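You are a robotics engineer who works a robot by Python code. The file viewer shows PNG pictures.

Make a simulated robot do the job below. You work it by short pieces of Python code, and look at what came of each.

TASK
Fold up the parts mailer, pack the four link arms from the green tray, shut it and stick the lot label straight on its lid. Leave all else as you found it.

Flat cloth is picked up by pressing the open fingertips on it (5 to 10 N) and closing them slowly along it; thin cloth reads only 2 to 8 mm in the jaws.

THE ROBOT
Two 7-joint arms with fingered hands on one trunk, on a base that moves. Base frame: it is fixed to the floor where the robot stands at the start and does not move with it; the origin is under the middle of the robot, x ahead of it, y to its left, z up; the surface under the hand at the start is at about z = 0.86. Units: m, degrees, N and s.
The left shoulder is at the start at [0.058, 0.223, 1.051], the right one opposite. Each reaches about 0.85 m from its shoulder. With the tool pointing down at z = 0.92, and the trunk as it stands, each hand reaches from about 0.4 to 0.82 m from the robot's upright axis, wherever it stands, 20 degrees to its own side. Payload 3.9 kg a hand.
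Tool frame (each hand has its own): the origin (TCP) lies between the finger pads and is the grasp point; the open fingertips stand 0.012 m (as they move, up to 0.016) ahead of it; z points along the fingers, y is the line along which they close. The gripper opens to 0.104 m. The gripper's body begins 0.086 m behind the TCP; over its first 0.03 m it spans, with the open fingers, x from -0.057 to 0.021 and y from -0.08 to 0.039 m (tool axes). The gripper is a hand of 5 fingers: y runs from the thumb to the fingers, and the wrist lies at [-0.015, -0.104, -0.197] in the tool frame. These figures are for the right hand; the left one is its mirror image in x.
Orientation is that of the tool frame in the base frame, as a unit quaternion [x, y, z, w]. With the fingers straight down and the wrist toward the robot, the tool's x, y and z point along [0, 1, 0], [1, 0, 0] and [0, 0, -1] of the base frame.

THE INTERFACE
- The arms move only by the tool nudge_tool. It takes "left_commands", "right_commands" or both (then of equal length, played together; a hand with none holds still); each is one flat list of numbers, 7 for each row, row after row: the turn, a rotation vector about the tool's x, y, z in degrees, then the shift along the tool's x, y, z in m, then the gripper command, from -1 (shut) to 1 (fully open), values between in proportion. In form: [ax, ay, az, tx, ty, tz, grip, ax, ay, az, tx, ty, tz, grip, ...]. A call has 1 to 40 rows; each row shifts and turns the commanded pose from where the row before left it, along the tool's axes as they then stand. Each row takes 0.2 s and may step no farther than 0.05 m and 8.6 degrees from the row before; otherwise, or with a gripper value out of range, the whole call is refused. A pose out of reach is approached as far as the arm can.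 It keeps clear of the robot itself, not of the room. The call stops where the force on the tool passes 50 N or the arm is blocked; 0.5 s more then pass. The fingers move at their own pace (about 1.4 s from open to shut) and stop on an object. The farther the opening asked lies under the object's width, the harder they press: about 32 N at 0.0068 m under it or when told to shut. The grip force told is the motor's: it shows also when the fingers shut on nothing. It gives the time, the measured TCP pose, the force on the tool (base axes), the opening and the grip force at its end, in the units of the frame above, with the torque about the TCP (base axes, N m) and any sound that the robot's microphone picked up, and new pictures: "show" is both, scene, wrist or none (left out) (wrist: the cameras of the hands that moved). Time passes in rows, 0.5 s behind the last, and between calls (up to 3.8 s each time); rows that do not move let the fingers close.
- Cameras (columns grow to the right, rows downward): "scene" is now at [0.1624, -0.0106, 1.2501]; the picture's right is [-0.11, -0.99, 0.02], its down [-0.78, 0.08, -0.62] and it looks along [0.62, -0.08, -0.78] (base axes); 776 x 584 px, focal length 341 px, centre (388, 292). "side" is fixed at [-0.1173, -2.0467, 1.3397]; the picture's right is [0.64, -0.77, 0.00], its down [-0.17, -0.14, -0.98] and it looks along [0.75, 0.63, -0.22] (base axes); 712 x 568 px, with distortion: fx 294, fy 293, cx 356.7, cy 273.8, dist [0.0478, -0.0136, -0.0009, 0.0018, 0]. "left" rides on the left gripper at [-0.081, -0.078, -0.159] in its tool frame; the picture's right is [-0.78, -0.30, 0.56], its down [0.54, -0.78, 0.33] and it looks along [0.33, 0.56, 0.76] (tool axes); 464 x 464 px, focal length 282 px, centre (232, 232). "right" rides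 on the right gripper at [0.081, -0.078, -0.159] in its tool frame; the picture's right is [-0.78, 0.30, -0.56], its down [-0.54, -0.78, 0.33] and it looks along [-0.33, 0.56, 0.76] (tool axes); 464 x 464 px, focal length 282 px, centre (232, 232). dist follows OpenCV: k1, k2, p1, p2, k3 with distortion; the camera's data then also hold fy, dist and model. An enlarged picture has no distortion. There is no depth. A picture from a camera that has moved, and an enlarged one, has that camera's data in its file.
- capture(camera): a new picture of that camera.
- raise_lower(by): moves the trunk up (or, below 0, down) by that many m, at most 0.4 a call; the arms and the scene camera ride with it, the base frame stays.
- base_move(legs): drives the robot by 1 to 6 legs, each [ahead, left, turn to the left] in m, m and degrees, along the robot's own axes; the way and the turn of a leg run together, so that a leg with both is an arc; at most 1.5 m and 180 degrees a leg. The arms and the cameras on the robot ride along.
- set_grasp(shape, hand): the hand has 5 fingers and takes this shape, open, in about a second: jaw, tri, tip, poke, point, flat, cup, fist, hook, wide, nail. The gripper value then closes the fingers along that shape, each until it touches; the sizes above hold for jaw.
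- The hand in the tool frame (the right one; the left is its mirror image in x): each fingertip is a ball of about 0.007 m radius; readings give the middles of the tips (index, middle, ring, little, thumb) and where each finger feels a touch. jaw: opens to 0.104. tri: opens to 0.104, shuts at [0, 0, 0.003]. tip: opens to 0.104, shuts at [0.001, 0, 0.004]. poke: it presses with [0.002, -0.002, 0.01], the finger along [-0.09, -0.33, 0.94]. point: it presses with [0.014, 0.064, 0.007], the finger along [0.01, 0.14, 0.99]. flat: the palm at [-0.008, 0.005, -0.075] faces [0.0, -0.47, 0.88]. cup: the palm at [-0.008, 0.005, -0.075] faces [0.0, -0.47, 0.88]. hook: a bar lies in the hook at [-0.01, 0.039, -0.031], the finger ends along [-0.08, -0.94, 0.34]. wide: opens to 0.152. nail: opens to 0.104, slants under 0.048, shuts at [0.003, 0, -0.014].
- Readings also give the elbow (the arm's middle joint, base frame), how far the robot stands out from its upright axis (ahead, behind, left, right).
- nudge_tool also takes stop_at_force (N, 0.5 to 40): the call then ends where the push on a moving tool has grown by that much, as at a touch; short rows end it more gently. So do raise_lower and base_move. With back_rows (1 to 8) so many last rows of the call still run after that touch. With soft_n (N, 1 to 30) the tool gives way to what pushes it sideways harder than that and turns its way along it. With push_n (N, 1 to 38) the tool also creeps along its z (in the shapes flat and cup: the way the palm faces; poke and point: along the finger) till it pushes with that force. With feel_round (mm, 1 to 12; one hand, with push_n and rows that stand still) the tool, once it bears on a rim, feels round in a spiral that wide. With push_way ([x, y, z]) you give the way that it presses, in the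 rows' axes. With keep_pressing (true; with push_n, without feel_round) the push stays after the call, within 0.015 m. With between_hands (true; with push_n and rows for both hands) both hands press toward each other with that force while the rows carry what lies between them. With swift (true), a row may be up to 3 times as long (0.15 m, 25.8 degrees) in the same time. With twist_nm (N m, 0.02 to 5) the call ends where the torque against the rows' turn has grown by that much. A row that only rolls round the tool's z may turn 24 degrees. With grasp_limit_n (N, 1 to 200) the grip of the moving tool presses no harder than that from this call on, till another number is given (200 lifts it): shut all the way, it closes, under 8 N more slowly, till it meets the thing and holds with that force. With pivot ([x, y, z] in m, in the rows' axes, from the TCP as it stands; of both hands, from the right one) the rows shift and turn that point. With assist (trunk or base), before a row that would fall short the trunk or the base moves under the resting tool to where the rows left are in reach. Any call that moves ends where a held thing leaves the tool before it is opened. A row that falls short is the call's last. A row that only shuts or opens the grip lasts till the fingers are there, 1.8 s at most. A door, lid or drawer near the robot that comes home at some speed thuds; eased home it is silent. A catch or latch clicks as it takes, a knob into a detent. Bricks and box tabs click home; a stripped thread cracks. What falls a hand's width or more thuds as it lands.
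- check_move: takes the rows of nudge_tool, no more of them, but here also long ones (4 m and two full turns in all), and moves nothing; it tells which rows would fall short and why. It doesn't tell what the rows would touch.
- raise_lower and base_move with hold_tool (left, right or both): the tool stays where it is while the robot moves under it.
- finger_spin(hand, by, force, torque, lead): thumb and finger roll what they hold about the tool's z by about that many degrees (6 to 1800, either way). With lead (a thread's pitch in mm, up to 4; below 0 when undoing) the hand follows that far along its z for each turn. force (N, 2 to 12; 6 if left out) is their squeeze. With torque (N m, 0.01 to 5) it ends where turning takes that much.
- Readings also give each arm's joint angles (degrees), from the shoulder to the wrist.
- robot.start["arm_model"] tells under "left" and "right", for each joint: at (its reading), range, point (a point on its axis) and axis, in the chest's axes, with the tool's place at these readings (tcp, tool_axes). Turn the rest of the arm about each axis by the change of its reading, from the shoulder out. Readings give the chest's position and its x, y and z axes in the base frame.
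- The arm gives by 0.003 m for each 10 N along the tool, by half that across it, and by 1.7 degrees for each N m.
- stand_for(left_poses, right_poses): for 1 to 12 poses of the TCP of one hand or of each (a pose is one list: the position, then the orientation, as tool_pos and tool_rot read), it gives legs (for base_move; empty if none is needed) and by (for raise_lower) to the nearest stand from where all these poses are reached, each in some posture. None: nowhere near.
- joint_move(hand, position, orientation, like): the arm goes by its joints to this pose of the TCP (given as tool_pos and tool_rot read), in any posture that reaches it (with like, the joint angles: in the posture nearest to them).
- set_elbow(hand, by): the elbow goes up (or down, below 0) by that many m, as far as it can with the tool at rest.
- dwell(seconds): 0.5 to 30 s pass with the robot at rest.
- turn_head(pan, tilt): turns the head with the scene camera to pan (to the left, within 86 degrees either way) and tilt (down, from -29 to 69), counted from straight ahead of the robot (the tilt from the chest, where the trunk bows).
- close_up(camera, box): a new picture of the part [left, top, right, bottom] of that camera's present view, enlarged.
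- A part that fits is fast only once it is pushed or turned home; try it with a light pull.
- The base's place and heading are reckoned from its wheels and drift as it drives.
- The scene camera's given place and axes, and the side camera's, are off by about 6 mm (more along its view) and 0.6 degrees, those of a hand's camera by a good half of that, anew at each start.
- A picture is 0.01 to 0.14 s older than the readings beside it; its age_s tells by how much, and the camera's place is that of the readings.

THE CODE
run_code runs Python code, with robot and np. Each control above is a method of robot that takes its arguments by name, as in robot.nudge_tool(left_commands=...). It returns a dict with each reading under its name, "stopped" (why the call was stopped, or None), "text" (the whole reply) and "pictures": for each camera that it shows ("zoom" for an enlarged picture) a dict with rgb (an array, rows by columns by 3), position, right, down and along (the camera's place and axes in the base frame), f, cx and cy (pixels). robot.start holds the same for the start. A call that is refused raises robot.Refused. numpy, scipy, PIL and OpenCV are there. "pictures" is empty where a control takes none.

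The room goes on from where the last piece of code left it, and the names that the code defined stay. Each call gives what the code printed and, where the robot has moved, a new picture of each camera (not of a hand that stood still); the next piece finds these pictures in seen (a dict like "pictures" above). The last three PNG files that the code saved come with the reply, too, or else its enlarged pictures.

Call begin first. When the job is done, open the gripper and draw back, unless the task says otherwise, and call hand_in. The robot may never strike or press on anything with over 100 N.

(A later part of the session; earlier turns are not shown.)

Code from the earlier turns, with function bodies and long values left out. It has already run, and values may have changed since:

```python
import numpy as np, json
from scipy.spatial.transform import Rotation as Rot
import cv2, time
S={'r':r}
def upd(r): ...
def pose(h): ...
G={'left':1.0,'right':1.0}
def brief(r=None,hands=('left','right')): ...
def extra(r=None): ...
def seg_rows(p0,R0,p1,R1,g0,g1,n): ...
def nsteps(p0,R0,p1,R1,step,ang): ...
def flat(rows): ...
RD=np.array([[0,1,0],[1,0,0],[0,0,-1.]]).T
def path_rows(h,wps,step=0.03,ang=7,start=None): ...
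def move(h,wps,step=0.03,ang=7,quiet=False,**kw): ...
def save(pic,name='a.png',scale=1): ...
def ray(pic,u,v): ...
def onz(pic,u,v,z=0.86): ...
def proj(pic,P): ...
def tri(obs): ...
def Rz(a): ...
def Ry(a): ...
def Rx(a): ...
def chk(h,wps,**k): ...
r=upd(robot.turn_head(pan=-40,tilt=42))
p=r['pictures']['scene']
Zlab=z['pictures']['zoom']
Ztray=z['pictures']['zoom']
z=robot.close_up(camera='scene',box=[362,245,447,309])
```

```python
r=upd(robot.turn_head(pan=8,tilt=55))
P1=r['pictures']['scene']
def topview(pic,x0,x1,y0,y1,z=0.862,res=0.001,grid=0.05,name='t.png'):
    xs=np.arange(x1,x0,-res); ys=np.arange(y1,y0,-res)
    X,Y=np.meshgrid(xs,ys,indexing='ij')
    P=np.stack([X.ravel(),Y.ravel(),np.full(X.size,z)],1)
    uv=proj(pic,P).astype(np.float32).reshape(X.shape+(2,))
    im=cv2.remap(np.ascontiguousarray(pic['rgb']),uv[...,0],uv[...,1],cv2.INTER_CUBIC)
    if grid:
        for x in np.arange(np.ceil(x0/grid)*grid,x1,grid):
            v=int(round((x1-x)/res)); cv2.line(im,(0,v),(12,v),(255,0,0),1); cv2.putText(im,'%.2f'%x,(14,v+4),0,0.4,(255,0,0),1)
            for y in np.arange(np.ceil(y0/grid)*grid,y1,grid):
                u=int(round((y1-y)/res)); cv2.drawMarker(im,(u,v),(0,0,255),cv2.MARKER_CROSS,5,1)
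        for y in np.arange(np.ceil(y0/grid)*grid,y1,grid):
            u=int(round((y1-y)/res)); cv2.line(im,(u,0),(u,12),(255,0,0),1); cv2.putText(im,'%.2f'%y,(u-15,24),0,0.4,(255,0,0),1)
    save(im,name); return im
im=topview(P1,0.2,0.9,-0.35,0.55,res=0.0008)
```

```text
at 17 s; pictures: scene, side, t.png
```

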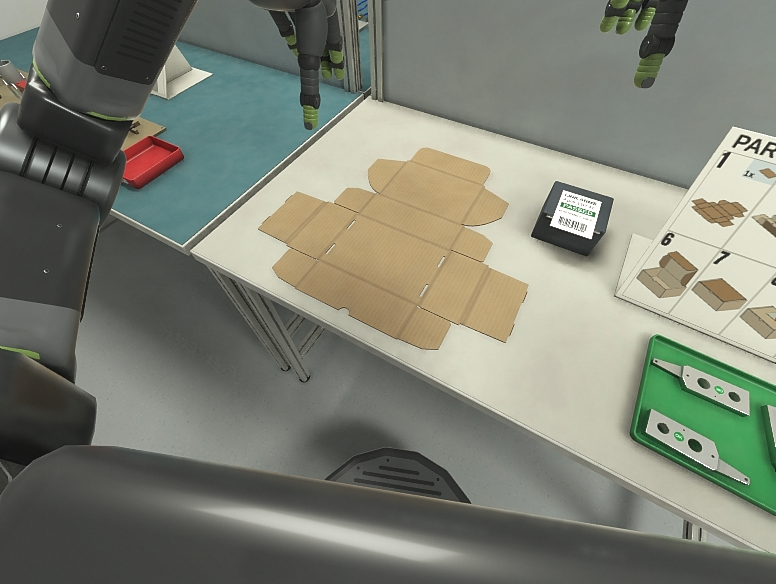

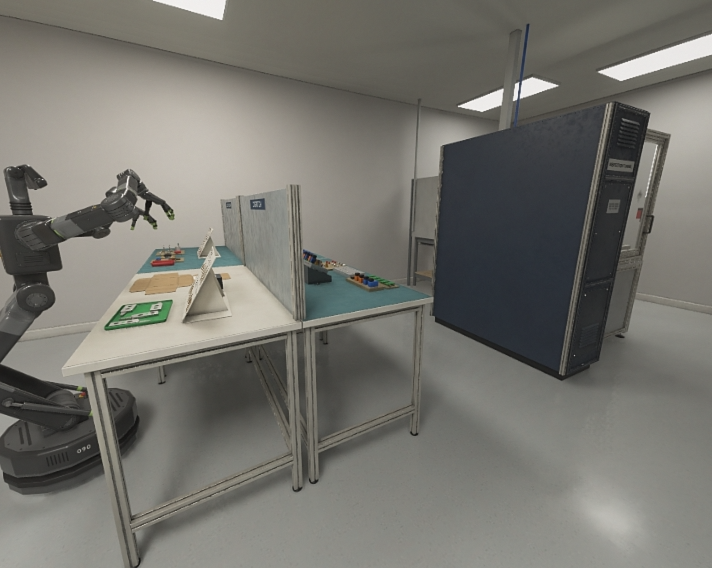

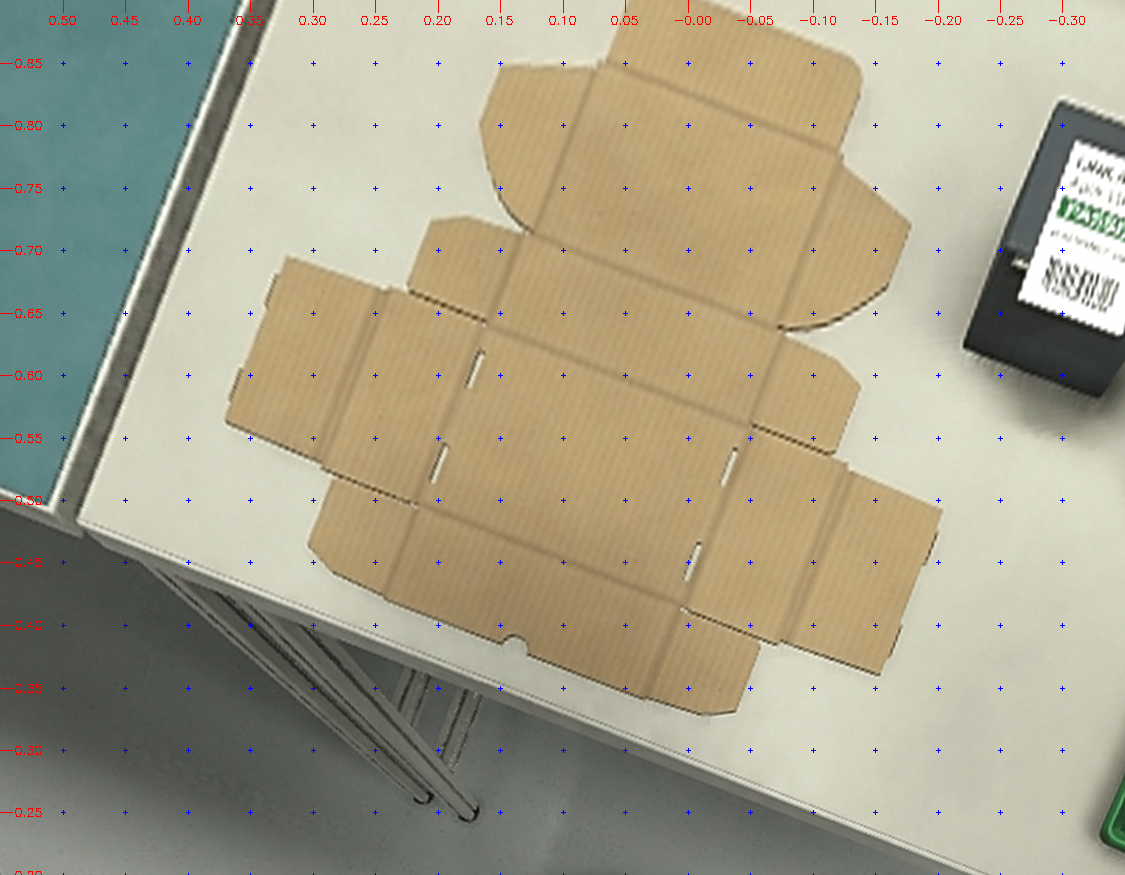

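```python
Ps=robot.start['pictures']['scene']
for nm,a,b in [('sideR front corner',(478,351),(506,342)),('sideR back',(487,272),(528,284)),('sideL front',(108,265),(258,229)),('notch',(248,352),(345,308)),('tablecorner',(0,317),(190,252))]:
    print(nm,tri([(Ps,*a),(P1,*b)]))
z=robot.close_up(camera='scene',box=[250,135,550,360]);Zb=z['pictures']['zoom'];save(Zb,'a.png',1.5)
z=robot.close_up(camera='side',box=[115,245,245,340]);save(z['pictures']['zoom'],'b.png',1.5)
```

```text
sideR front corner (array([ 0.3461, -0.1464,  0.8901]), [0.00021060686915846193, 0.00021060686915851064])
sideR back (array([ 0.4664, -0.1916,  0.894 ]), [0.0016501318923241816, 0.0016501318923240501])
sideL front (array([0.5731, 0.3763, 0.8501]), [0.00037098227236039623, 0.00037098227236064414])
notch (array([0.3998, 0.1413, 0.8442]), [0.0005470686471830524, 0.0005470686471832029])
tablecorner (array([0.5133, 0.5261, 0.8161]), [1.2222022663025303e-05, 1.2222022663044051e-05])
at 17 s; pictures: a.png, b.png
```

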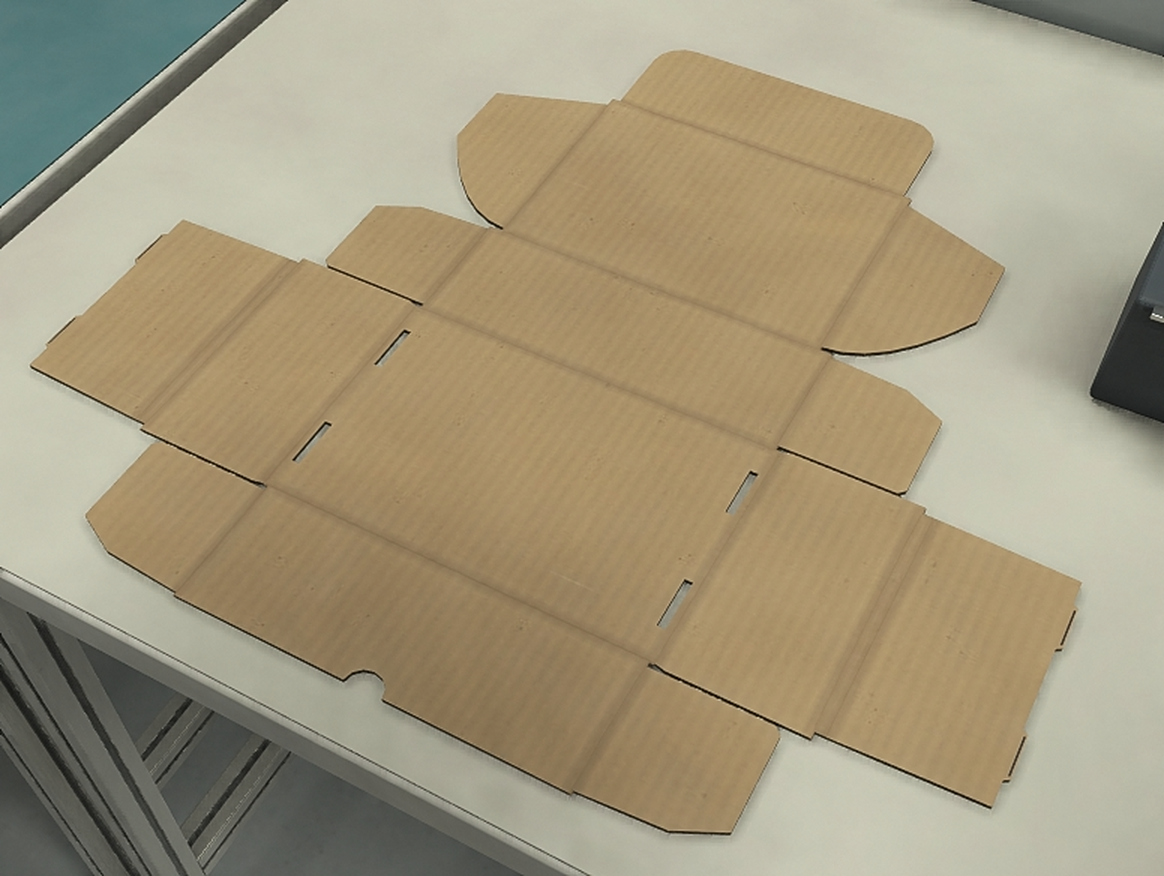

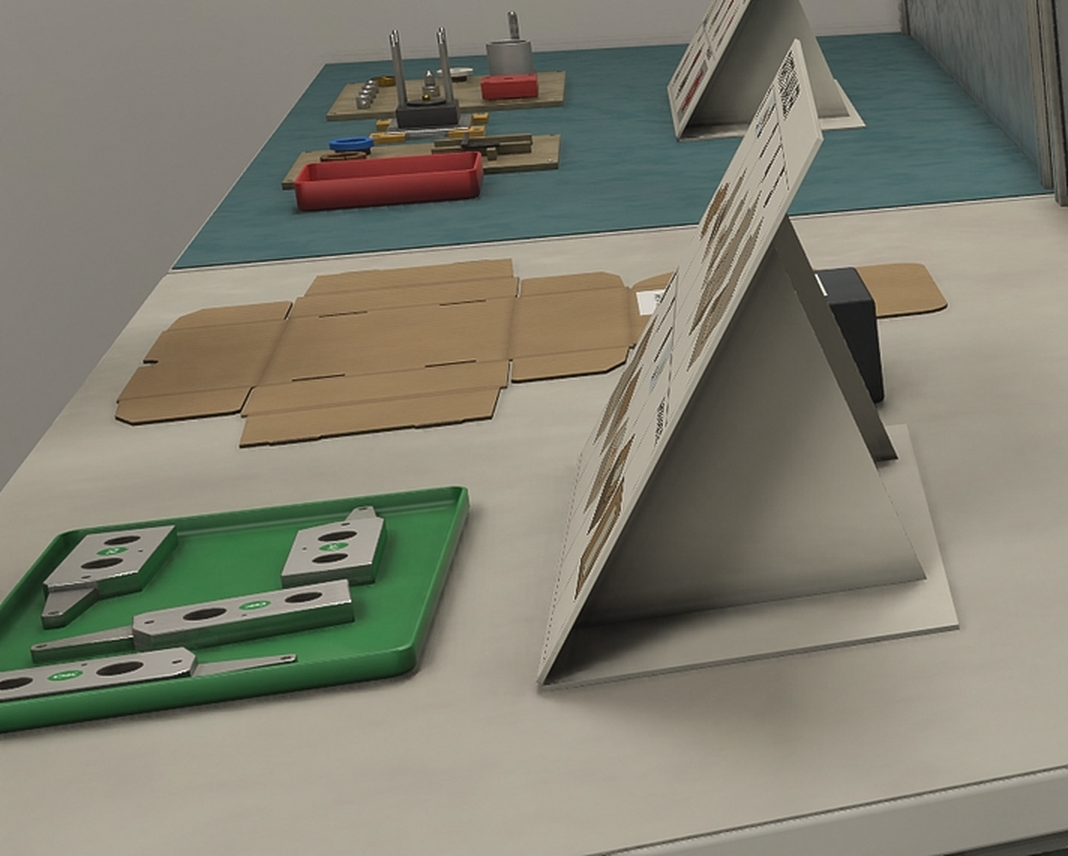

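```python
a=np.radians(-21.3)
u=np.array([np.cos(a),np.sin(a)]);v=np.array([-np.sin(a),np.cos(a)])
tgt=-0.05*u+0.26*v; print(tgt)
r=upd(robot.base_move(legs=[[-0.03,0,0],[0,0,-21.3],[-0.05+0.03*np.cos(a),0.26-0.03*np.sin(a),0]]))
print(r['text'])
r=upd(robot.turn_head(pan=0,tilt=48))
```

```text
[0.0479 0.2604]
clock: 21.3
left_tool_pos: [0.553, 0.2197, 1.2007]
left_tool_rot: [0.826, 0.563, 0.001, 0.002]
left_contact_force: [-0.3, -0.2, 0.3]
left_torque: [-0.01, 0.0, 0.01]
left_gripper_width: 0.1035
left_finger_force: 0.1
left_shape: jaw
left_fingertips: [[-0.0064, 0.0585, 0.0032], [0.0109, 0.0591, 0.0033], [0.0287, 0.06, 0.0006], [0.0433, 0.0568, -0.0188], [-0.0007, -0.0592, 0.0018]]
left_joint angles: [85.6, 30.8, -45.1, 106.3, 57.8, -115.3, 53.5]
left_elbow: [0.469, 0.4974, 1.1957]
right_tool_pos: [0.4269, -0.0633, 1.2706]
right_tool_rot: [0.826, 0.564, 0.001, 0.001]
right_contact_force: [0.0, -1.3, -0.5]
right_torque: [-0.02, 0.03, -0.03]
right_gripper_width: 0.1036
right_finger_force: 0.1
right_shape: jaw
right_fingertips: [[0.0063, 0.0578, 0.0033], [-0.0108, 0.0592, 0.0042], [-0.0281, 0.0595, -0.0004], [-0.0425, 0.0571, -0.0189], [0.0001, -0.0587, 0.0021]]
right_joint angles: [116.3, 39.8, -74.2, 100.0, -97.7, 99.4, -121.7]
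right_elbow: [0.1283, -0.2229, 1.3231]
trunk travel left (down, up): [-0.324, 0.068]
robot x, y, heading: [0.0469, 0.2578, -21.4]
stands out: [0.557, 0.352, 0.457, 0.49]
chest position: [0.0265, 0.2652, 1.2096]
chest axes: [[0.9304, -0.366, -0.0195], [0.366, 0.9306, -0.0008], [0.0184, -0.0064, 0.9998]]
head pan, tilt: [8.1, 54.9]
at 22 s; pictures: scene, right, left, side
```

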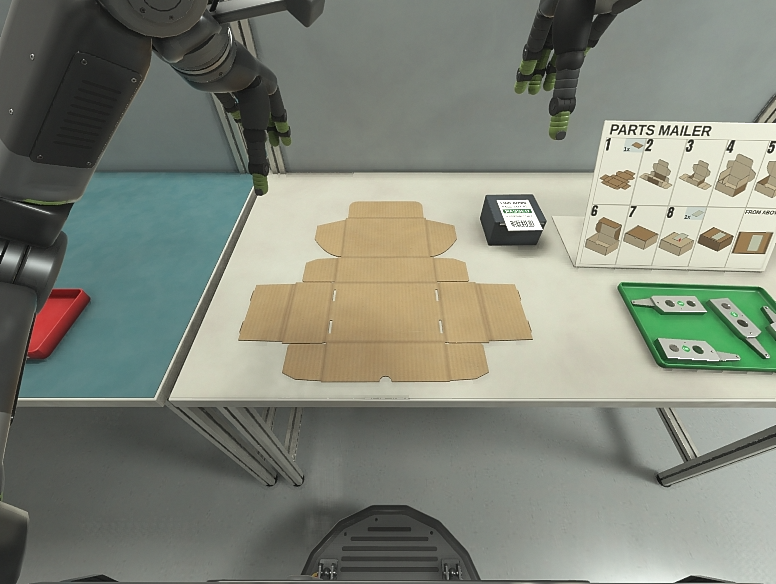

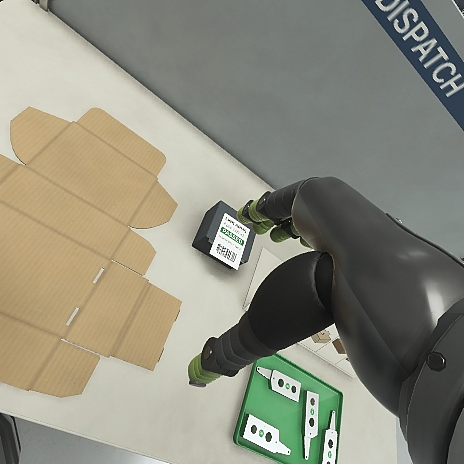

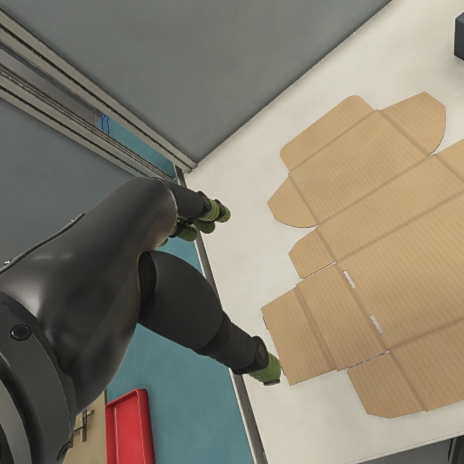

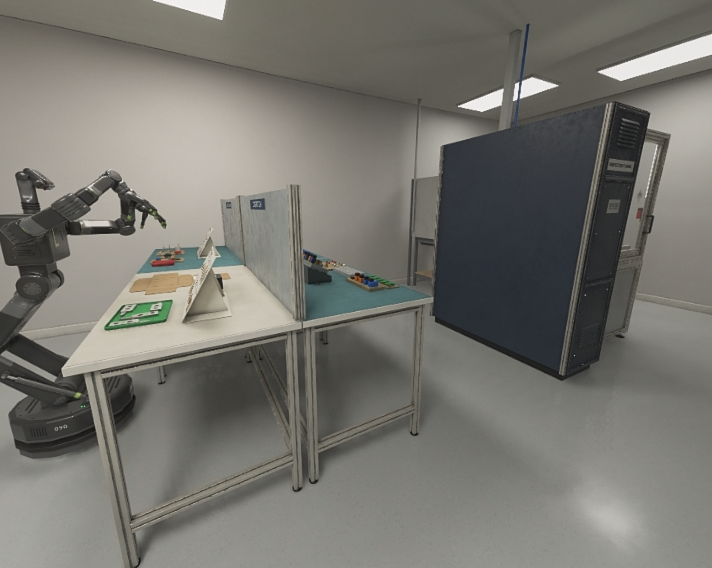

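```python
WO=np.array([0.0469,0.2578,0.]);WR=Rz(-21.4)
def toW(p): return WR.T@(np.array(p,float)-WO)
def toB(p): return WR@np.array(p,float)+WO
def pose(h):
    r=S['r']; return toW(r[h+'_tool_pos']), WR.T@Rot.from_quat(r[h+'_tool_rot']).as_matrix()
def force(h): return WR.T@np.array(S['r'][h+'_contact_force'])
def torque(h): return WR.T@np.array(S['r'][h+'_torque'])
def tips(h):
    p,R=pose(h); return p+np.array(S['r'][h+'_fingertips'])@R.T
def W(pic):
    q=dict(pic); q['position']=toW(pic['position'])
    for k in ('right','down','along'): q[k]=WR.T@np.array(pic[k])
    return q
def cap(cam): return W(robot.capture(camera=cam)['pictures'][cam])
def zoom(cam,box): return W(robot.close_up(camera=cam,box=[int(round(b)) for b in box])['pictures']['zoom'])
def eul(R): return Rot.from_matrix(R@RD.T).as_euler('ZYX',degrees=True).round(1)
def brief(r=None,hands=('left','right')):
    r=r or S['r']
    print('t',r.get('clock'),'stopped:',r.get('stopped'))
    for h in hands:
        p,R=pose(h)
        print(' ',h,'p',p,'ypr',eul(R),'F',force(h).round(1),'T',torque(h).round(2),'w',r[h+'_gripper_width'],'ff',r[h+'_finger_force'],'J',np.round(r[h+'_joint angles']).astype(int))
AM=robot.start['arm_model']
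def chest():
    r=S['r']; return toW(r['chest position']), WR.T@np.array(r['chest axes']).T
def fk(h,q,full=False):
    m=AM[h]; R=np.eye(3);t=np.zeros(3);pts=[];axs=[]
    for i in range(7):
        a=np.array(m['axis'][i]);a/=np.linalg.norm(a);p=np.array(m['point'][i])
        pts.append(R@p+t);axs.append(R@a)
        Ri=Rot.from_rotvec(a*np.radians(q[i]-m['at'][i])).as_matrix()
        t=R@(p-Ri@p)+t;R=R@Ri
    c,Rc=chest()
    P=c+Rc@(R@np.array(m['tcp'])+t);RR=Rc@R@np.array(m['tool_axes']).T
    if full: return P,RR,c+np.array(pts)@Rc.T,np.array(axs)@Rc.T
    return P,RR
for h in('left','right'):
    print(fk(h,S['r'][h+'_joint angles']),pose(h))
P2=cap('scene')
Z2=zoom('scene',[225,170,545,411])
im=topview(Z2,0.28,0.95,-0.32,0.32,res=0.0006)
```

```text
(array([0.4808, 0.1493, 1.2016]), array([[ 0.0008,  1.    ,  0.0035],
       [ 1.    , -0.001 ,  0.0013],
       [ 0.0014,  0.0035, -1.    ]])) (array([0.4844, 0.1475, 1.2   ]), array([[ 0.0035,  1.    ,  0.0023],
       [ 1.    , -0.0035,  0.0033],
       [ 0.0033,  0.0022, -1.    ]]))
(array([ 0.4679, -0.1596,  1.2723]), array([[-0.0002,  1.    ,  0.0052],
       [ 1.    ,  0.0001,  0.0018],
       [ 0.0019,  0.0052, -1.    ]])) (array([ 0.4712, -0.1611,  1.2713]), array([[-0.0009,  1.    ,  0.0028],
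       [ 1.    ,  0.0009,  0.0005],
       [ 0.0005,  0.0028, -1.    ]]))
at 22 s; pictures: t.png
```

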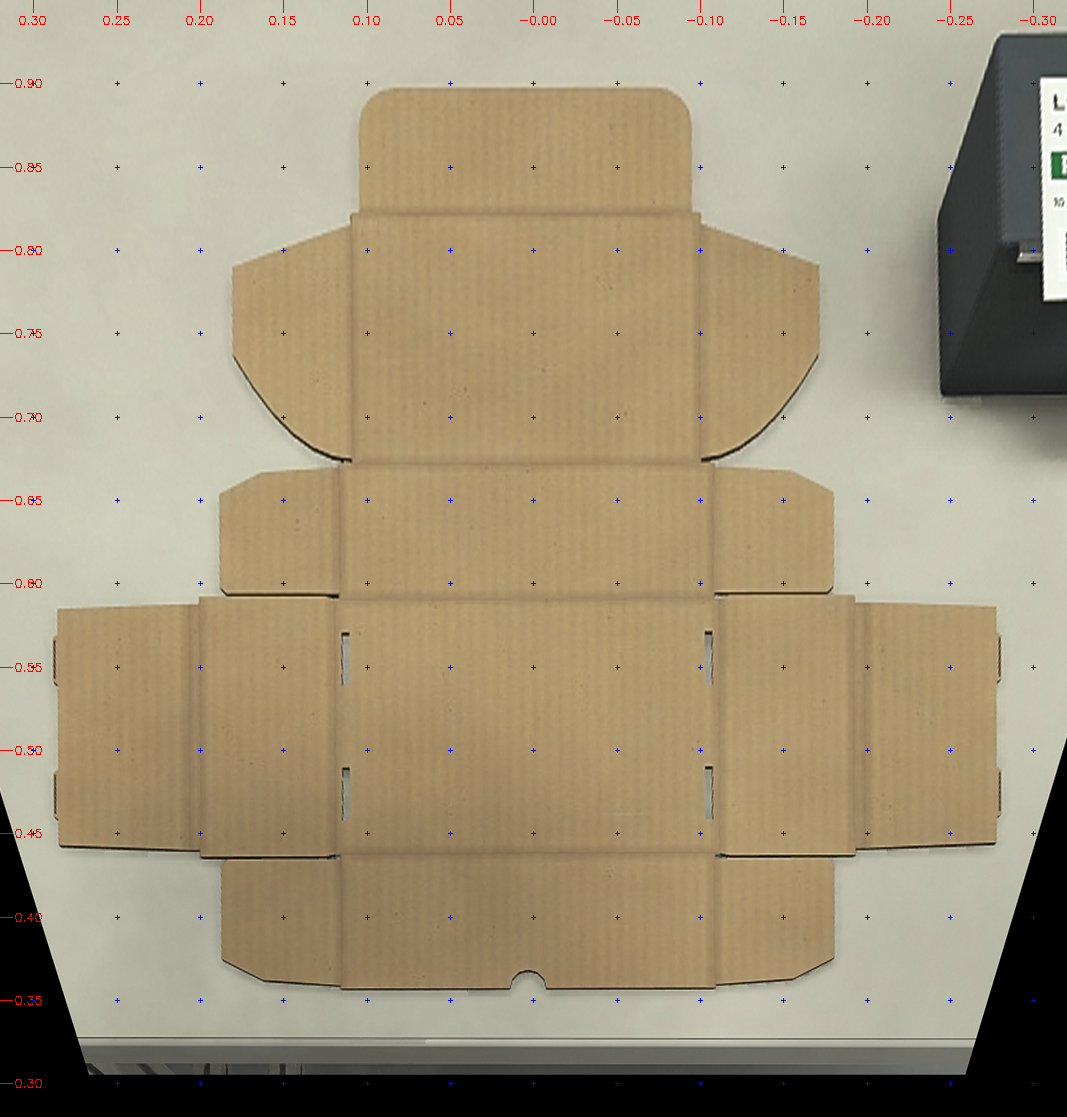

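```python
from scipy.optimize import least_squares
def ik(h,p,R,q0=None,wq=0.0005):
    q0=np.array(S['r'][h+'_joint angles'] if q0 is None else q0,float)
    rg=np.array(AM[h]['range']);lo=rg[:,0]+1;hi=rg[:,1]-1
    def f(q):
        P,RR=fk(h,q)
        return np.r_[(P-p)*100,Rot.from_matrix(RR@R.T).as_rotvec()*20,(q-q0)*wq]
    s=least_squares(f,np.clip(q0,lo+.1,hi-.1),bounds=(lo,hi),max_nfev=60)
    e=f(s.x); return s.x,np.linalg.norm(e[:3])/100,np.degrees(np.linalg.norm(e[3:6])/20)
def YPR(y,p=0,r=0): return Rz(y)@Ry(p)@Rx(r)@RD
wps=[([0.5,-0.12,1.15],YPR(40)),([0.5,-0.05,1.13],Ry(20)@YPR(90))]
t=chk('right',wps)
t=chk('left',[([0.45,0.35,1.15],YPR(0))])
```

```text
14 right hand would fall short: row 8, 9, 10, 11, 12, 13, 14 (row 8: joint 7 at its end (1 is at the shoulder); short by 0.005 m and 3.0 degrees; another posture of the arm reaches the last pose; with assist the robot looks for a place from which the rows are in reach)
8 every row is in reach
at 22 s; pictures: scene, side
```

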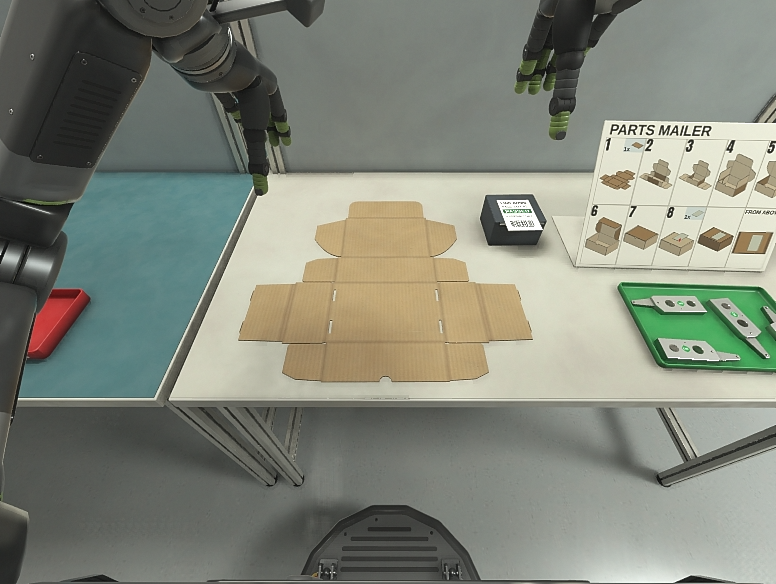

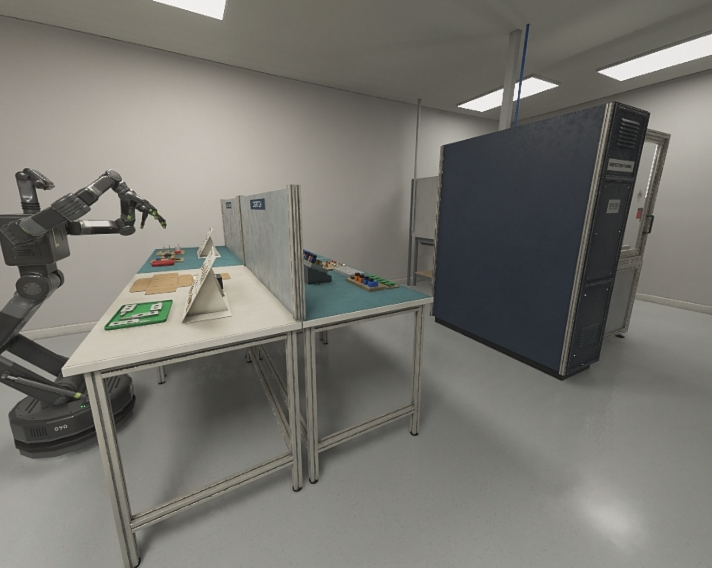

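```python
seeds={'right':{'A':[60,30,-40,110,-110,80,-120],'B':[60,30,-40,110,70,-80,60]},
       'left':{'A':[60,30,-40,110,70,-80,60],'B':[60,30,-40,110,-110,80,-120]}}
for h,sg in(('right',1),('left',-1)):
  for b,q0 in seeds[h].items():
    print(h,b)
    for pitch in (0,-30):
      for yaw in (-45,0,45,90,135):
        q,ep,er=ik(h,np.array([0.5,-0.1*sg,0.9]),YPR(yaw*sg,pitch),q0)
        print('  ',pitch,yaw*sg,q.round().astype(int),round(ep,3),round(er,1),fk(h,q,True)[2][3].round(2))
```

```text
right A
   0 -45 [  61   19  -72   95 -154  112  -76] 0.0 0.0 [ 0.29 -0.31  1.06]
   0 0 [  61   33  -73  106 -148   82 -112] 0.0 0.0 [ 0.27 -0.39  1.07]
   0 45 [  64   41  -73  100 -118   56 -167] 0.0 0.0 [ 0.25 -0.42  1.09]
   0 90 [ 112   26 -146  103 -109    1 -171] 0.026 19.5 [ 0.3  -0.36  1.3 ]
   0 135 [  77    2 -146    3 -163 -108 -129] 0.023 25.9 [ 0.33 -0.22  1.11]
   -30 -45 [  84    7 -117   94 -144  114  -43] 0.0 0.0 [ 0.34 -0.24  1.16]
   -30 0 [ 106   11 -146  115 -163   79  -37] 0.005 3.9 [ 0.33 -0.27  1.28]
   -30 45 [  41   50  -61  107 -134   21 -167] 0.0 0.0 [ 0.17 -0.46  1.04]
   -30 90 [  93   33 -133   70 -163  -53 -122] 0.0 0.0 [ 0.3  -0.39  1.2 ]
   -30 135 [  77    3 -146    7 -163 -114 -129] 0.012 4.7 [ 0.33 -0.23  1.11]
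right B
   0 -45 [  59   18  -69   95   24 -113  102] 0.0 0.0 [ 0.29 -0.31  1.05]
   0 0 [ 54  31 -64 106  28 -85  63] 0.0 0.0 [ 0.25 -0.38  1.04]
   0 45 [ 53  37 -57 100  57 -64   7] 0.0 0.0 [ 0.24 -0.41  1.05]
   0 90 [ 54  27 -48  79  83 -81 -54] 0.0 0.0 [ 0.26 -0.36  1.04]
   0 135 [  66   15  -56   53   92 -103 -100] 0.0 0.0 [ 0.31 -0.29  1.08]
   -30 -45 [  38    6  -60   94  -36 -114   82] 0.0 0.0 [ 0.22 -0.24  0.95]
   -30 0 [ 38  34 -66 116 -16 -75  74] 0.0 0.0 [ 0.19 -0.39  0.99]
   -30 45 [ 40  50 -60 107  47 -21  12] 0.0 0.0 [ 0.17 -0.46  1.04]
   -30 90 [ 41  27 -31  70 104 -78 -76] 0.0 0.0 [ 0.22 -0.36  0.99]
   -30 135 [  76    4 -110    7  159 -114 -127] 0.012 3.6 [ 0.33 -0.23  1.12]
left A
   0 45 [  59   18  -69   95   24 -113  102] 0.0 0.0 [0.29 0.31 1.05]
   0 0 [ 54  31 -64 107  28 -85  63] 0.0 0.0 [0.25 0.38 1.04]
   0 -45 [ 53  37 -57 100  57 -64   7] 0.0 0.0 [0.24 0.41 1.05]
   0 -90 [ 54  28 -48  79  83 -81 -54] 0.0 0.0 [0.26 0.36 1.04]
   0 -135 [  66   16  -57   53   92 -103 -100] 0.0 0.0 [0.31 0.29 1.08]
   -30 45 [  37    6  -60   94  -36 -114   82] 0.0 0.0 [0.22 0.24 0.95]
   -30 0 [ 38  34 -66 116 -16 -75  74] 0.0 0.0 [0.19 0.39 0.99]
   -30 -45 [ 39  49 -58 107  48 -22  10] 0.0 0.0 [0.17 0.46 1.04]
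   -30 -90 [ 41  27 -30  71 103 -79 -76] 0.0 0.0 [0.22 0.36 0.99]
   -30 -135 [  76    4 -114    7  163 -114 -128] 0.012 3.6 [0.33 0.23 1.12]
left B
   0 45 [  61   19  -72   95 -153  112  -75] 0.0 0.0 [0.29 0.31 1.06]
   0 0 [  61   34  -73  107 -148   82 -111] 0.0 0.0 [0.27 0.39 1.07]
   0 -45 [  64   41  -73  100 -118   56 -167] 0.0 0.0 [0.25 0.42 1.09]
   0 -90 [ 112   27 -146  103 -109    1 -171] 0.027 19.5 [0.3  0.36 1.3 ]
   0 -135 [  77    2 -146    3 -163 -108 -129] 0.023 25.9 [0.33 0.22 1.11]
   -30 45 [  84    7 -118   94 -144  114  -42] 0.0 0.0 [0.34 0.24 1.16]
   -30 0 [ 106   11 -146  116 -163   79  -37] 0.006 4.0 [0.33 0.27 1.28]
   -30 -45 [  41   50  -61  107 -134   21 -167] 0.0 0.0 [0.17 0.46 1.04]
   -30 -90 [  93   34 -133   71 -163  -53 -122] 0.0 0.0 [0.3  0.39 1.2 ]
   -30 -135 [  77    3 -146    7 -163 -114 -129] 0.012 4.6 [0.33 0.23 1.11]
at 22 s; pictures: none, as the robot has not moved
```

```python
def jmove(h,p,R,like=None):
    kw={} if like is None else {'like':[float(x) for x in like]}
    r=upd(robot.joint_move(hand=h,position=[float(x) for x in toB(p)],orientation=[float(x) for x in Rot.from_matrix(WR@R).as_quat()],**kw))
    brief(r,(h,));extra(r);return r
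move('left',[([0.45,0.35,1.15],YPR(0))])
p=np.array([0.48,-0.08,1.2]);R=Ry(-30)@YPR(90)
q,ep,er=ik('right',p,R,seeds['right']['B']);print(q,ep,er)
jmove('right',p,R,q)
r=upd(robot.turn_head(pan=-10,tilt=28))
```

```text
t 25.2 stopped: None
  left p [0.4479 0.3502 1.1503] ypr [ 0.3  0.1 -0.1] F [ 0.6 -0.4  0.1] T [ 0.03  0.03 -0.01] w 0.1035 ff 0.0 J [ 79  72 -49 113  75 -90  37]
  > left joints allow a turn about the tool's z of: [150.0, -150.0]
[ 79.1266  31.2664 -40.6674 105.0416  81.1798 -88.5301 -34.5322] 4.742214749178128e-07 0.0002453593164216994
t 30.7 stopped: None
  right p [ 0.4802 -0.0801  1.1988] ypr [ 90.    0.1 -30. ] F [ 0.3 -0.2 -0.3] T [-0.03  0.01  0.01] w 0.1036 ff 0.1 J [ 89  38 -56 105  89 -77 -33]
at 32 s; pictures: scene, right, left, side
```

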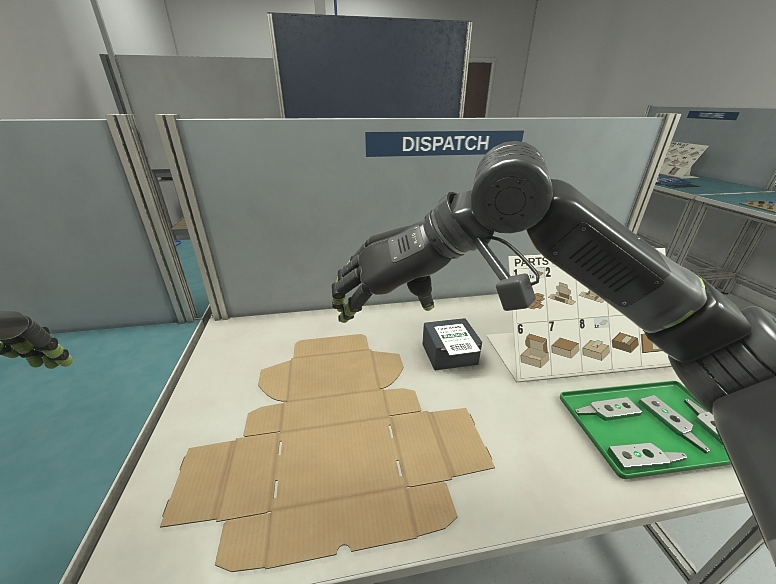

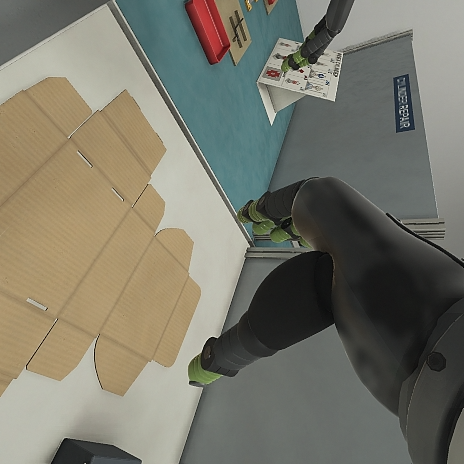

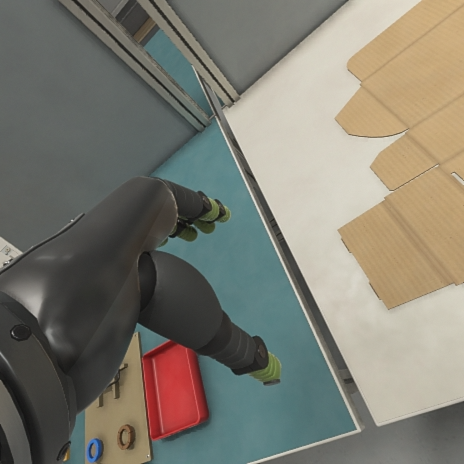

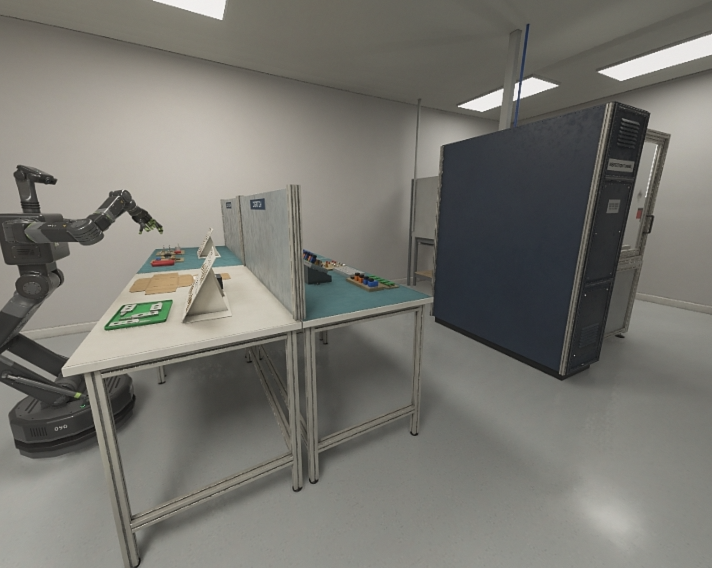

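```python
move('right',[([0.48,-0.03,1.18],Ry(32)@YPR(90))])
def shape(h,s):
    r=upd(robot.set_grasp(shape=s,hand=h)); G[h]=1.0; return r
def grip(h,g,n=1,**kw):
    G[h]=g; return upd(robot.nudge_tool(**{h+'_commands':flat([[0,0,0,0,0,0,g]]*n)},**kw))
def planeview(pic,O,eu,ev,u0,u1,v0,v1,res=0.0005,grid=0.02):
    us=np.arange(u0,u1,res);vs=np.arange(v0,v1,res)
    U,V=np.meshgrid(us,vs)
    P=O+U.reshape(-1,1)*eu+V.reshape(-1,1)*ev
    uv=proj(pic,P).astype(np.float32).reshape(U.shape+(2,))
    im=cv2.remap(np.ascontiguousarray(pic['rgb']),uv[...,0],uv[...,1],cv2.INTER_CUBIC)
    for a in np.arange(np.ceil(u0/grid)*grid,u1,grid):
        for b in np.arange(np.ceil(v0/grid)*grid,v1,grid):
            cv2.drawMarker(im,(int(round((a-u0)/res)),int(round((b-v0)/res))),(255,0,0) if abs(a)+abs(b)>1e-6 else (255,255,0),cv2.MARKER_CROSS,5 if abs(a)+abs(b)>1e-6 else 15,1)
    return im
def profile(lbl):
    p,R=pose('right');sc=cap('scene');c=proj(sc,p+R@np.array([0,0,-0.06]))
    z=zoom('scene',[c[0]-130,c[1]-98,c[0]+130,c[1]+98])
    im=planeview(z,p+R[:,0]*0.006,-R[:,1],R[:,2],-0.12,0.10,-0.16,0.03,res=0.0006)
    cv2.putText(im,lbl,(5,20),0,0.6,(255,255,0),2); print(lbl,S['r']['right_gripper_width'],S['r']['right_fingertips']); return im
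ims=[]
for s,gs in(('jaw',(1,0,-1)),('nail',(-0.2,-0.6,-1)),('point',(1,)),('poke',(1,)),('flat',(1,)),('hook',(1,)),('tip',(-1,)),('cup',(1,))):
    shape('right',s)
    for g in gs:
        if g!=1: grip('right',g)
        ims.append(profile(s+str(g)))
save(np.vstack([np.hstack(ims[i:i+3]) for i in (0,3)]),'a.png')
save(np.vstack([np.hstack(ims[i:i+3]) for i in (6,9)]),'b.png')
```

```text
t 34.2 stopped: None
  right p [ 0.4799 -0.0291  1.1812] ypr [90.3 -0.1 32. ] F [0.8 0.5 0.3] T [-0.   -0.02 -0.01] w 0.1036 ff 0.1 J [  94   10  -61   44  120 -108  -30]
  > right joints allow a turn about the tool's z of: [150.0, -10.0]
jaw1 0.1036 [[0.0063, 0.0578, 0.0033], [-0.0108, 0.0592, 0.0042], [-0.0281, 0.0595, -0.0004], [-0.0425, 0.0571, -0.0189], [0.0001, -0.0587, 0.0021]]
jaw0 0.051 [[0.0067, 0.0319, 0.0038], [-0.011, 0.0325, 0.0048], [-0.0265, 0.0342, -0.0001], [-0.0417, 0.0362, -0.0125], [0.0004, -0.0333, 0.0026]]
jaw-1 0.0002 [[0.0057, 0.0034, 0.0048], [-0.0115, 0.0035, 0.0041], [-0.0276, 0.0038, -0.0001], [-0.0429, 0.0057, -0.0122], [-0.0001, -0.0072, 0.0041]]
nail-0.2 0.0412 [[0.0007, 0.0274, -0.0148], [-0.009, -0.004, -0.0474], [-0.0243, -0.0073, -0.0546], [-0.036, -0.0088, -0.0622], [0.0004, -0.028, -0.0157]]
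nail-0.6 0.0205 [[0.0032, 0.0171, -0.0139], [-0.009, -0.0035, -0.0475], [-0.0249, -0.0072, -0.0552], [-0.0355, -0.0076, -0.0614], [0.0019, -0.0188, -0.0154]]
nail-1 0.0002 [[0.0044, 0.0043, -0.0127], [-0.009, -0.0035, -0.0475], [-0.0252, -0.0076, -0.0549], [-0.037, -0.0076, -0.0609], [0.002, -0.0066, -0.0146]]
point1 0.0002 [[0.0135, 0.0672, -0.0021], [-0.0105, -0.0085, -0.0516], [-0.0247, -0.0086, -0.0577], [-0.0376, -0.0101, -0.0628], [0.0188, 0.0319, -0.0259]]
poke1 0.0002 [[0.0017, 0.0066, 0.0043], [-0.0096, -0.0047, -0.0449], [-0.0246, -0.0073, -0.0522], [-0.0378, -0.0086, -0.0573], [0.0097, 0.0017, -0.039]]
flat1 0.0002 [[0.0103, 0.0919, -0.019], [-0.0098, 0.1006, -0.0139], [-0.0326, 0.0936, -0.0195], [-0.0568, 0.0684, -0.0294], [0.0432, 0.054, -0.0462]]
hook1 0.0399 [[0.0076, 0.034, -0.0156], [-0.0117, 0.0409, -0.0088], [-0.028, 0.0342, -0.0136], [-0.0474, 0.0269, -0.0281], [0.0481, 0.05, -0.0436]]
tip-1 0.0001 [[0.002, 0.005, 0.004], [-0.0087, -0.0039, -0.0474], [-0.0251, -0.0069, -0.055], [-0.0369, -0.0079, -0.0622], [0.0002, -0.0066, 0.0039]]
cup1 0.0493 [[0.017, 0.0922, -0.0203], [-0.0097, 0.1029, -0.0147], [-0.0382, 0.0958, -0.0222], [-0.0631, 0.0679, -0.0296], [0.0531, 0.0393, -0.0335]]
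at 56 s; pictures: scene, right, side, a.png, b.png
```

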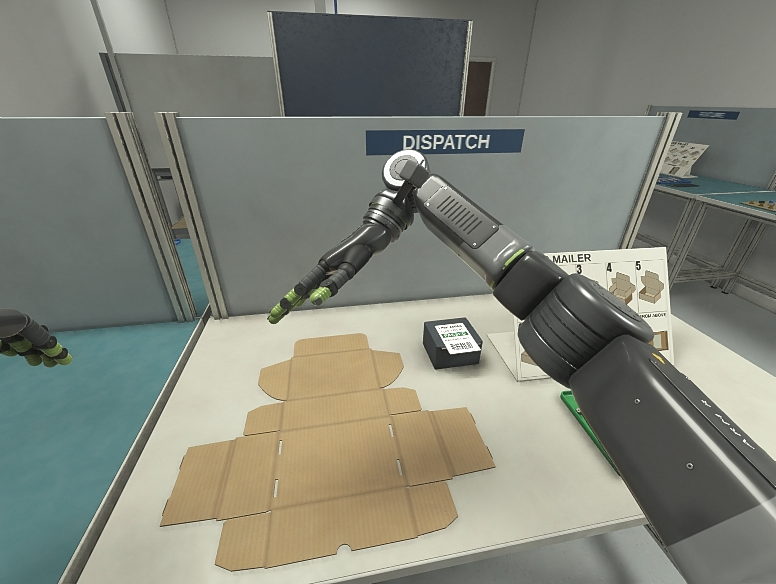

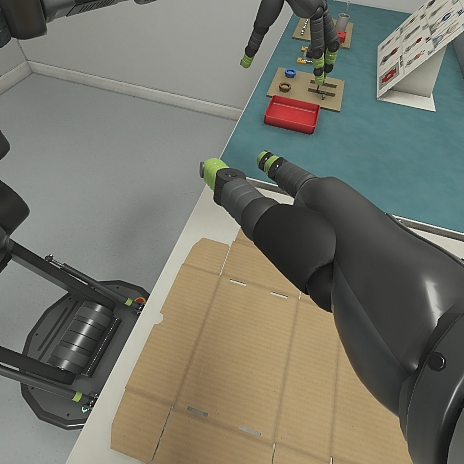

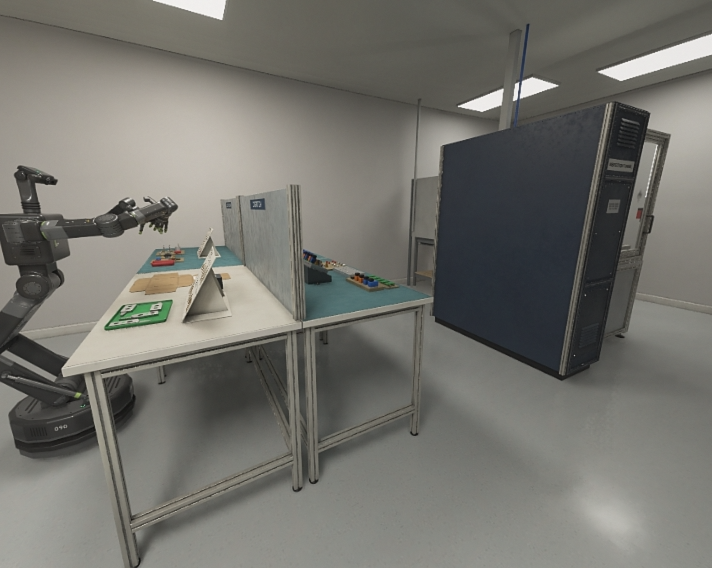

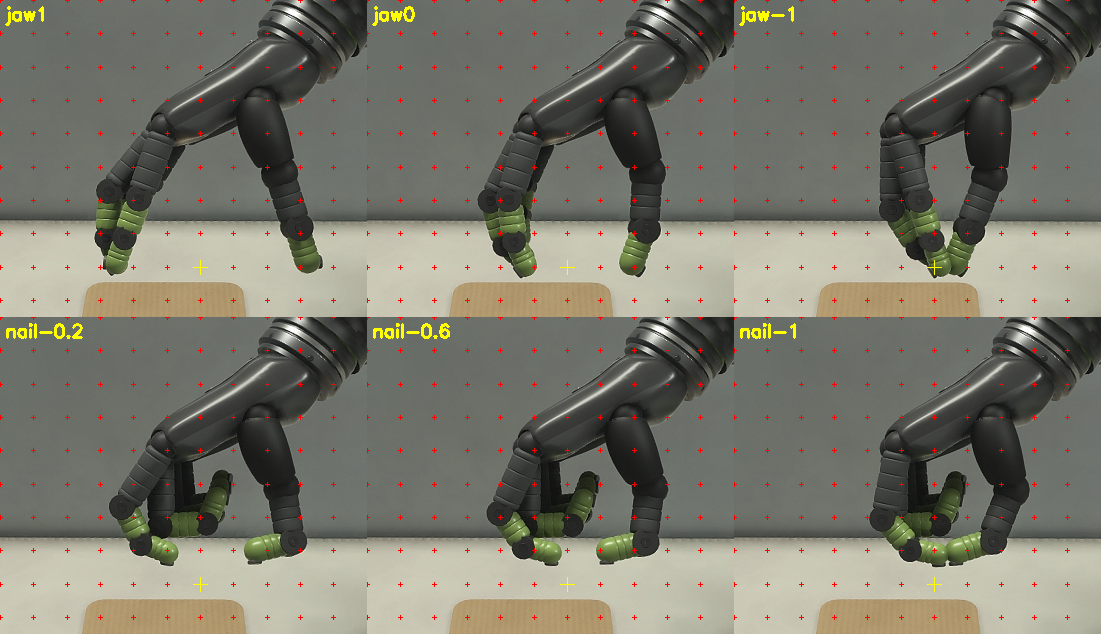

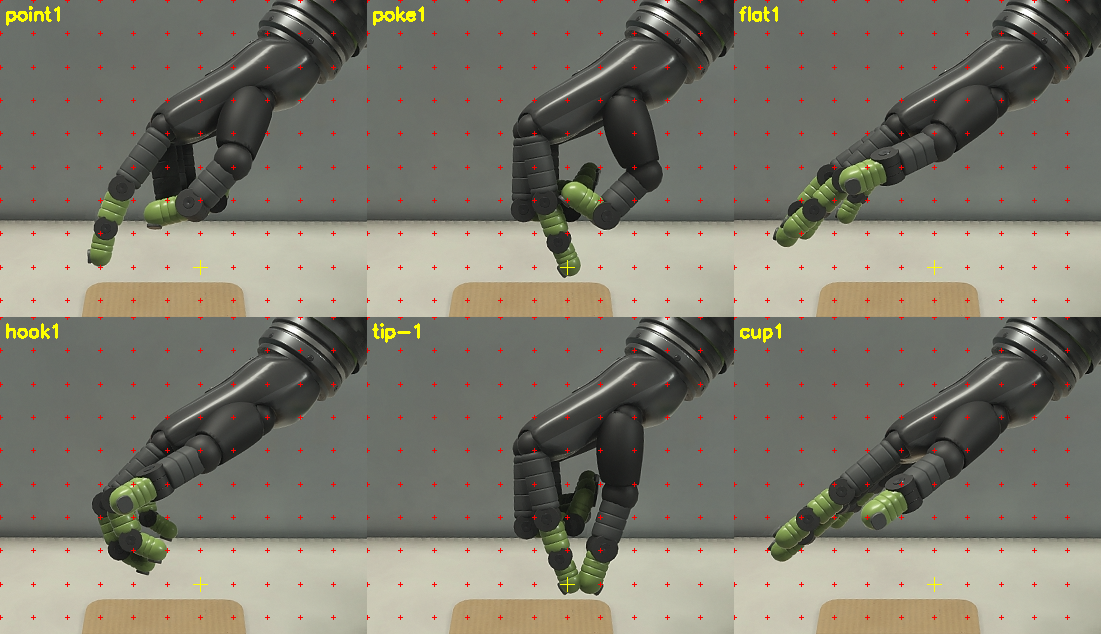

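```python
shape('right','point');shape('left','point')
CAL=[]
move('right',[([0.48,-0.30,1.15],YPR(30))],quiet=True)
for pan,tilt in((0,50),(25,45),(-25,55),(0,35),(0,65)):
    upd(robot.turn_head(pan=pan,tilt=tilt)); sc=cap('scene')
    c=proj(sc,np.array([[0.35,0.3,0.86],[0.35,-0.3,0.86],[0.9,0.2,0.86],[0.9,-0.2,0.86]]))
    lo=np.maximum(c.min(0),0);hi=np.minimum(c.max(0),[776,584])
    z=zoom('scene',[lo[0],lo[1],hi[0],hi[1]]); z['base']=sc
    CAL.append(('scene',z))
upd(robot.turn_head(pan=0,tilt=48))
for h,sg in(('right',1),('left',-1)):
    for p,yaw,pit in(((0.5,-0.15,1.15),0,0),((0.55,-0.12,1.1),45,0),((0.66,-0.05,1.12),90,0),((0.5,-0.08,1.02),20,-10),((0.42,-0.15,1.1),-25,0),((0.48,-0.32,1.12),20,0)):
        r=move(h,[([p[0],p[1]*sg,p[2]],YPR(yaw*sg,pit))],quiet=True)
        upd(robot.dwell(seconds=0.5))
        c=cap(h);c['base']=c;CAL.append((h,c));print(h,r['stopped'],pose(h)[0],eul(pose(h)[1]))
save(np.vstack([np.hstack([c[1]['rgb'][::2,::2] for c in CAL[i:i+6]]) for i in(5,11)]),'a.png')
```

```text
right None [ 0.5018 -0.1485  1.1496] [-0.4 -0.3 -0.2]
right None [ 0.5497 -0.1206  1.1001] [45.   0.1  0.4]
right None [ 0.6376 -0.0624  1.1171] [81.9  0.1  0.1]
right None [ 0.5006 -0.0801  1.0194] [ 20.1 -10.3  -0.1]
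right None [ 0.4208 -0.1483  1.101 ] [-25.    0.2   0.1]
right None [ 0.4788 -0.3235  1.1195] [19.5  0.1  0.1]
left None [0.5002 0.1498 1.1497] [-0.2  0.1 -0.1]
left None [0.5502 0.1234 1.0998] [-45.1   0.1   0. ]
left None [0.6405 0.0609 1.1152] [-81.7   0.    0.1]
left None [0.497  0.0819 1.0215] [-19.8 -10.    0.3]
left None [0.4215 0.1492 1.0988] [25.   0.2 -0.1]
left None [0.4804 0.3229 1.1184] [-20.2  -0.4  -0.2]
at 100 s; pictures: scene, right, left, side, a.png
```

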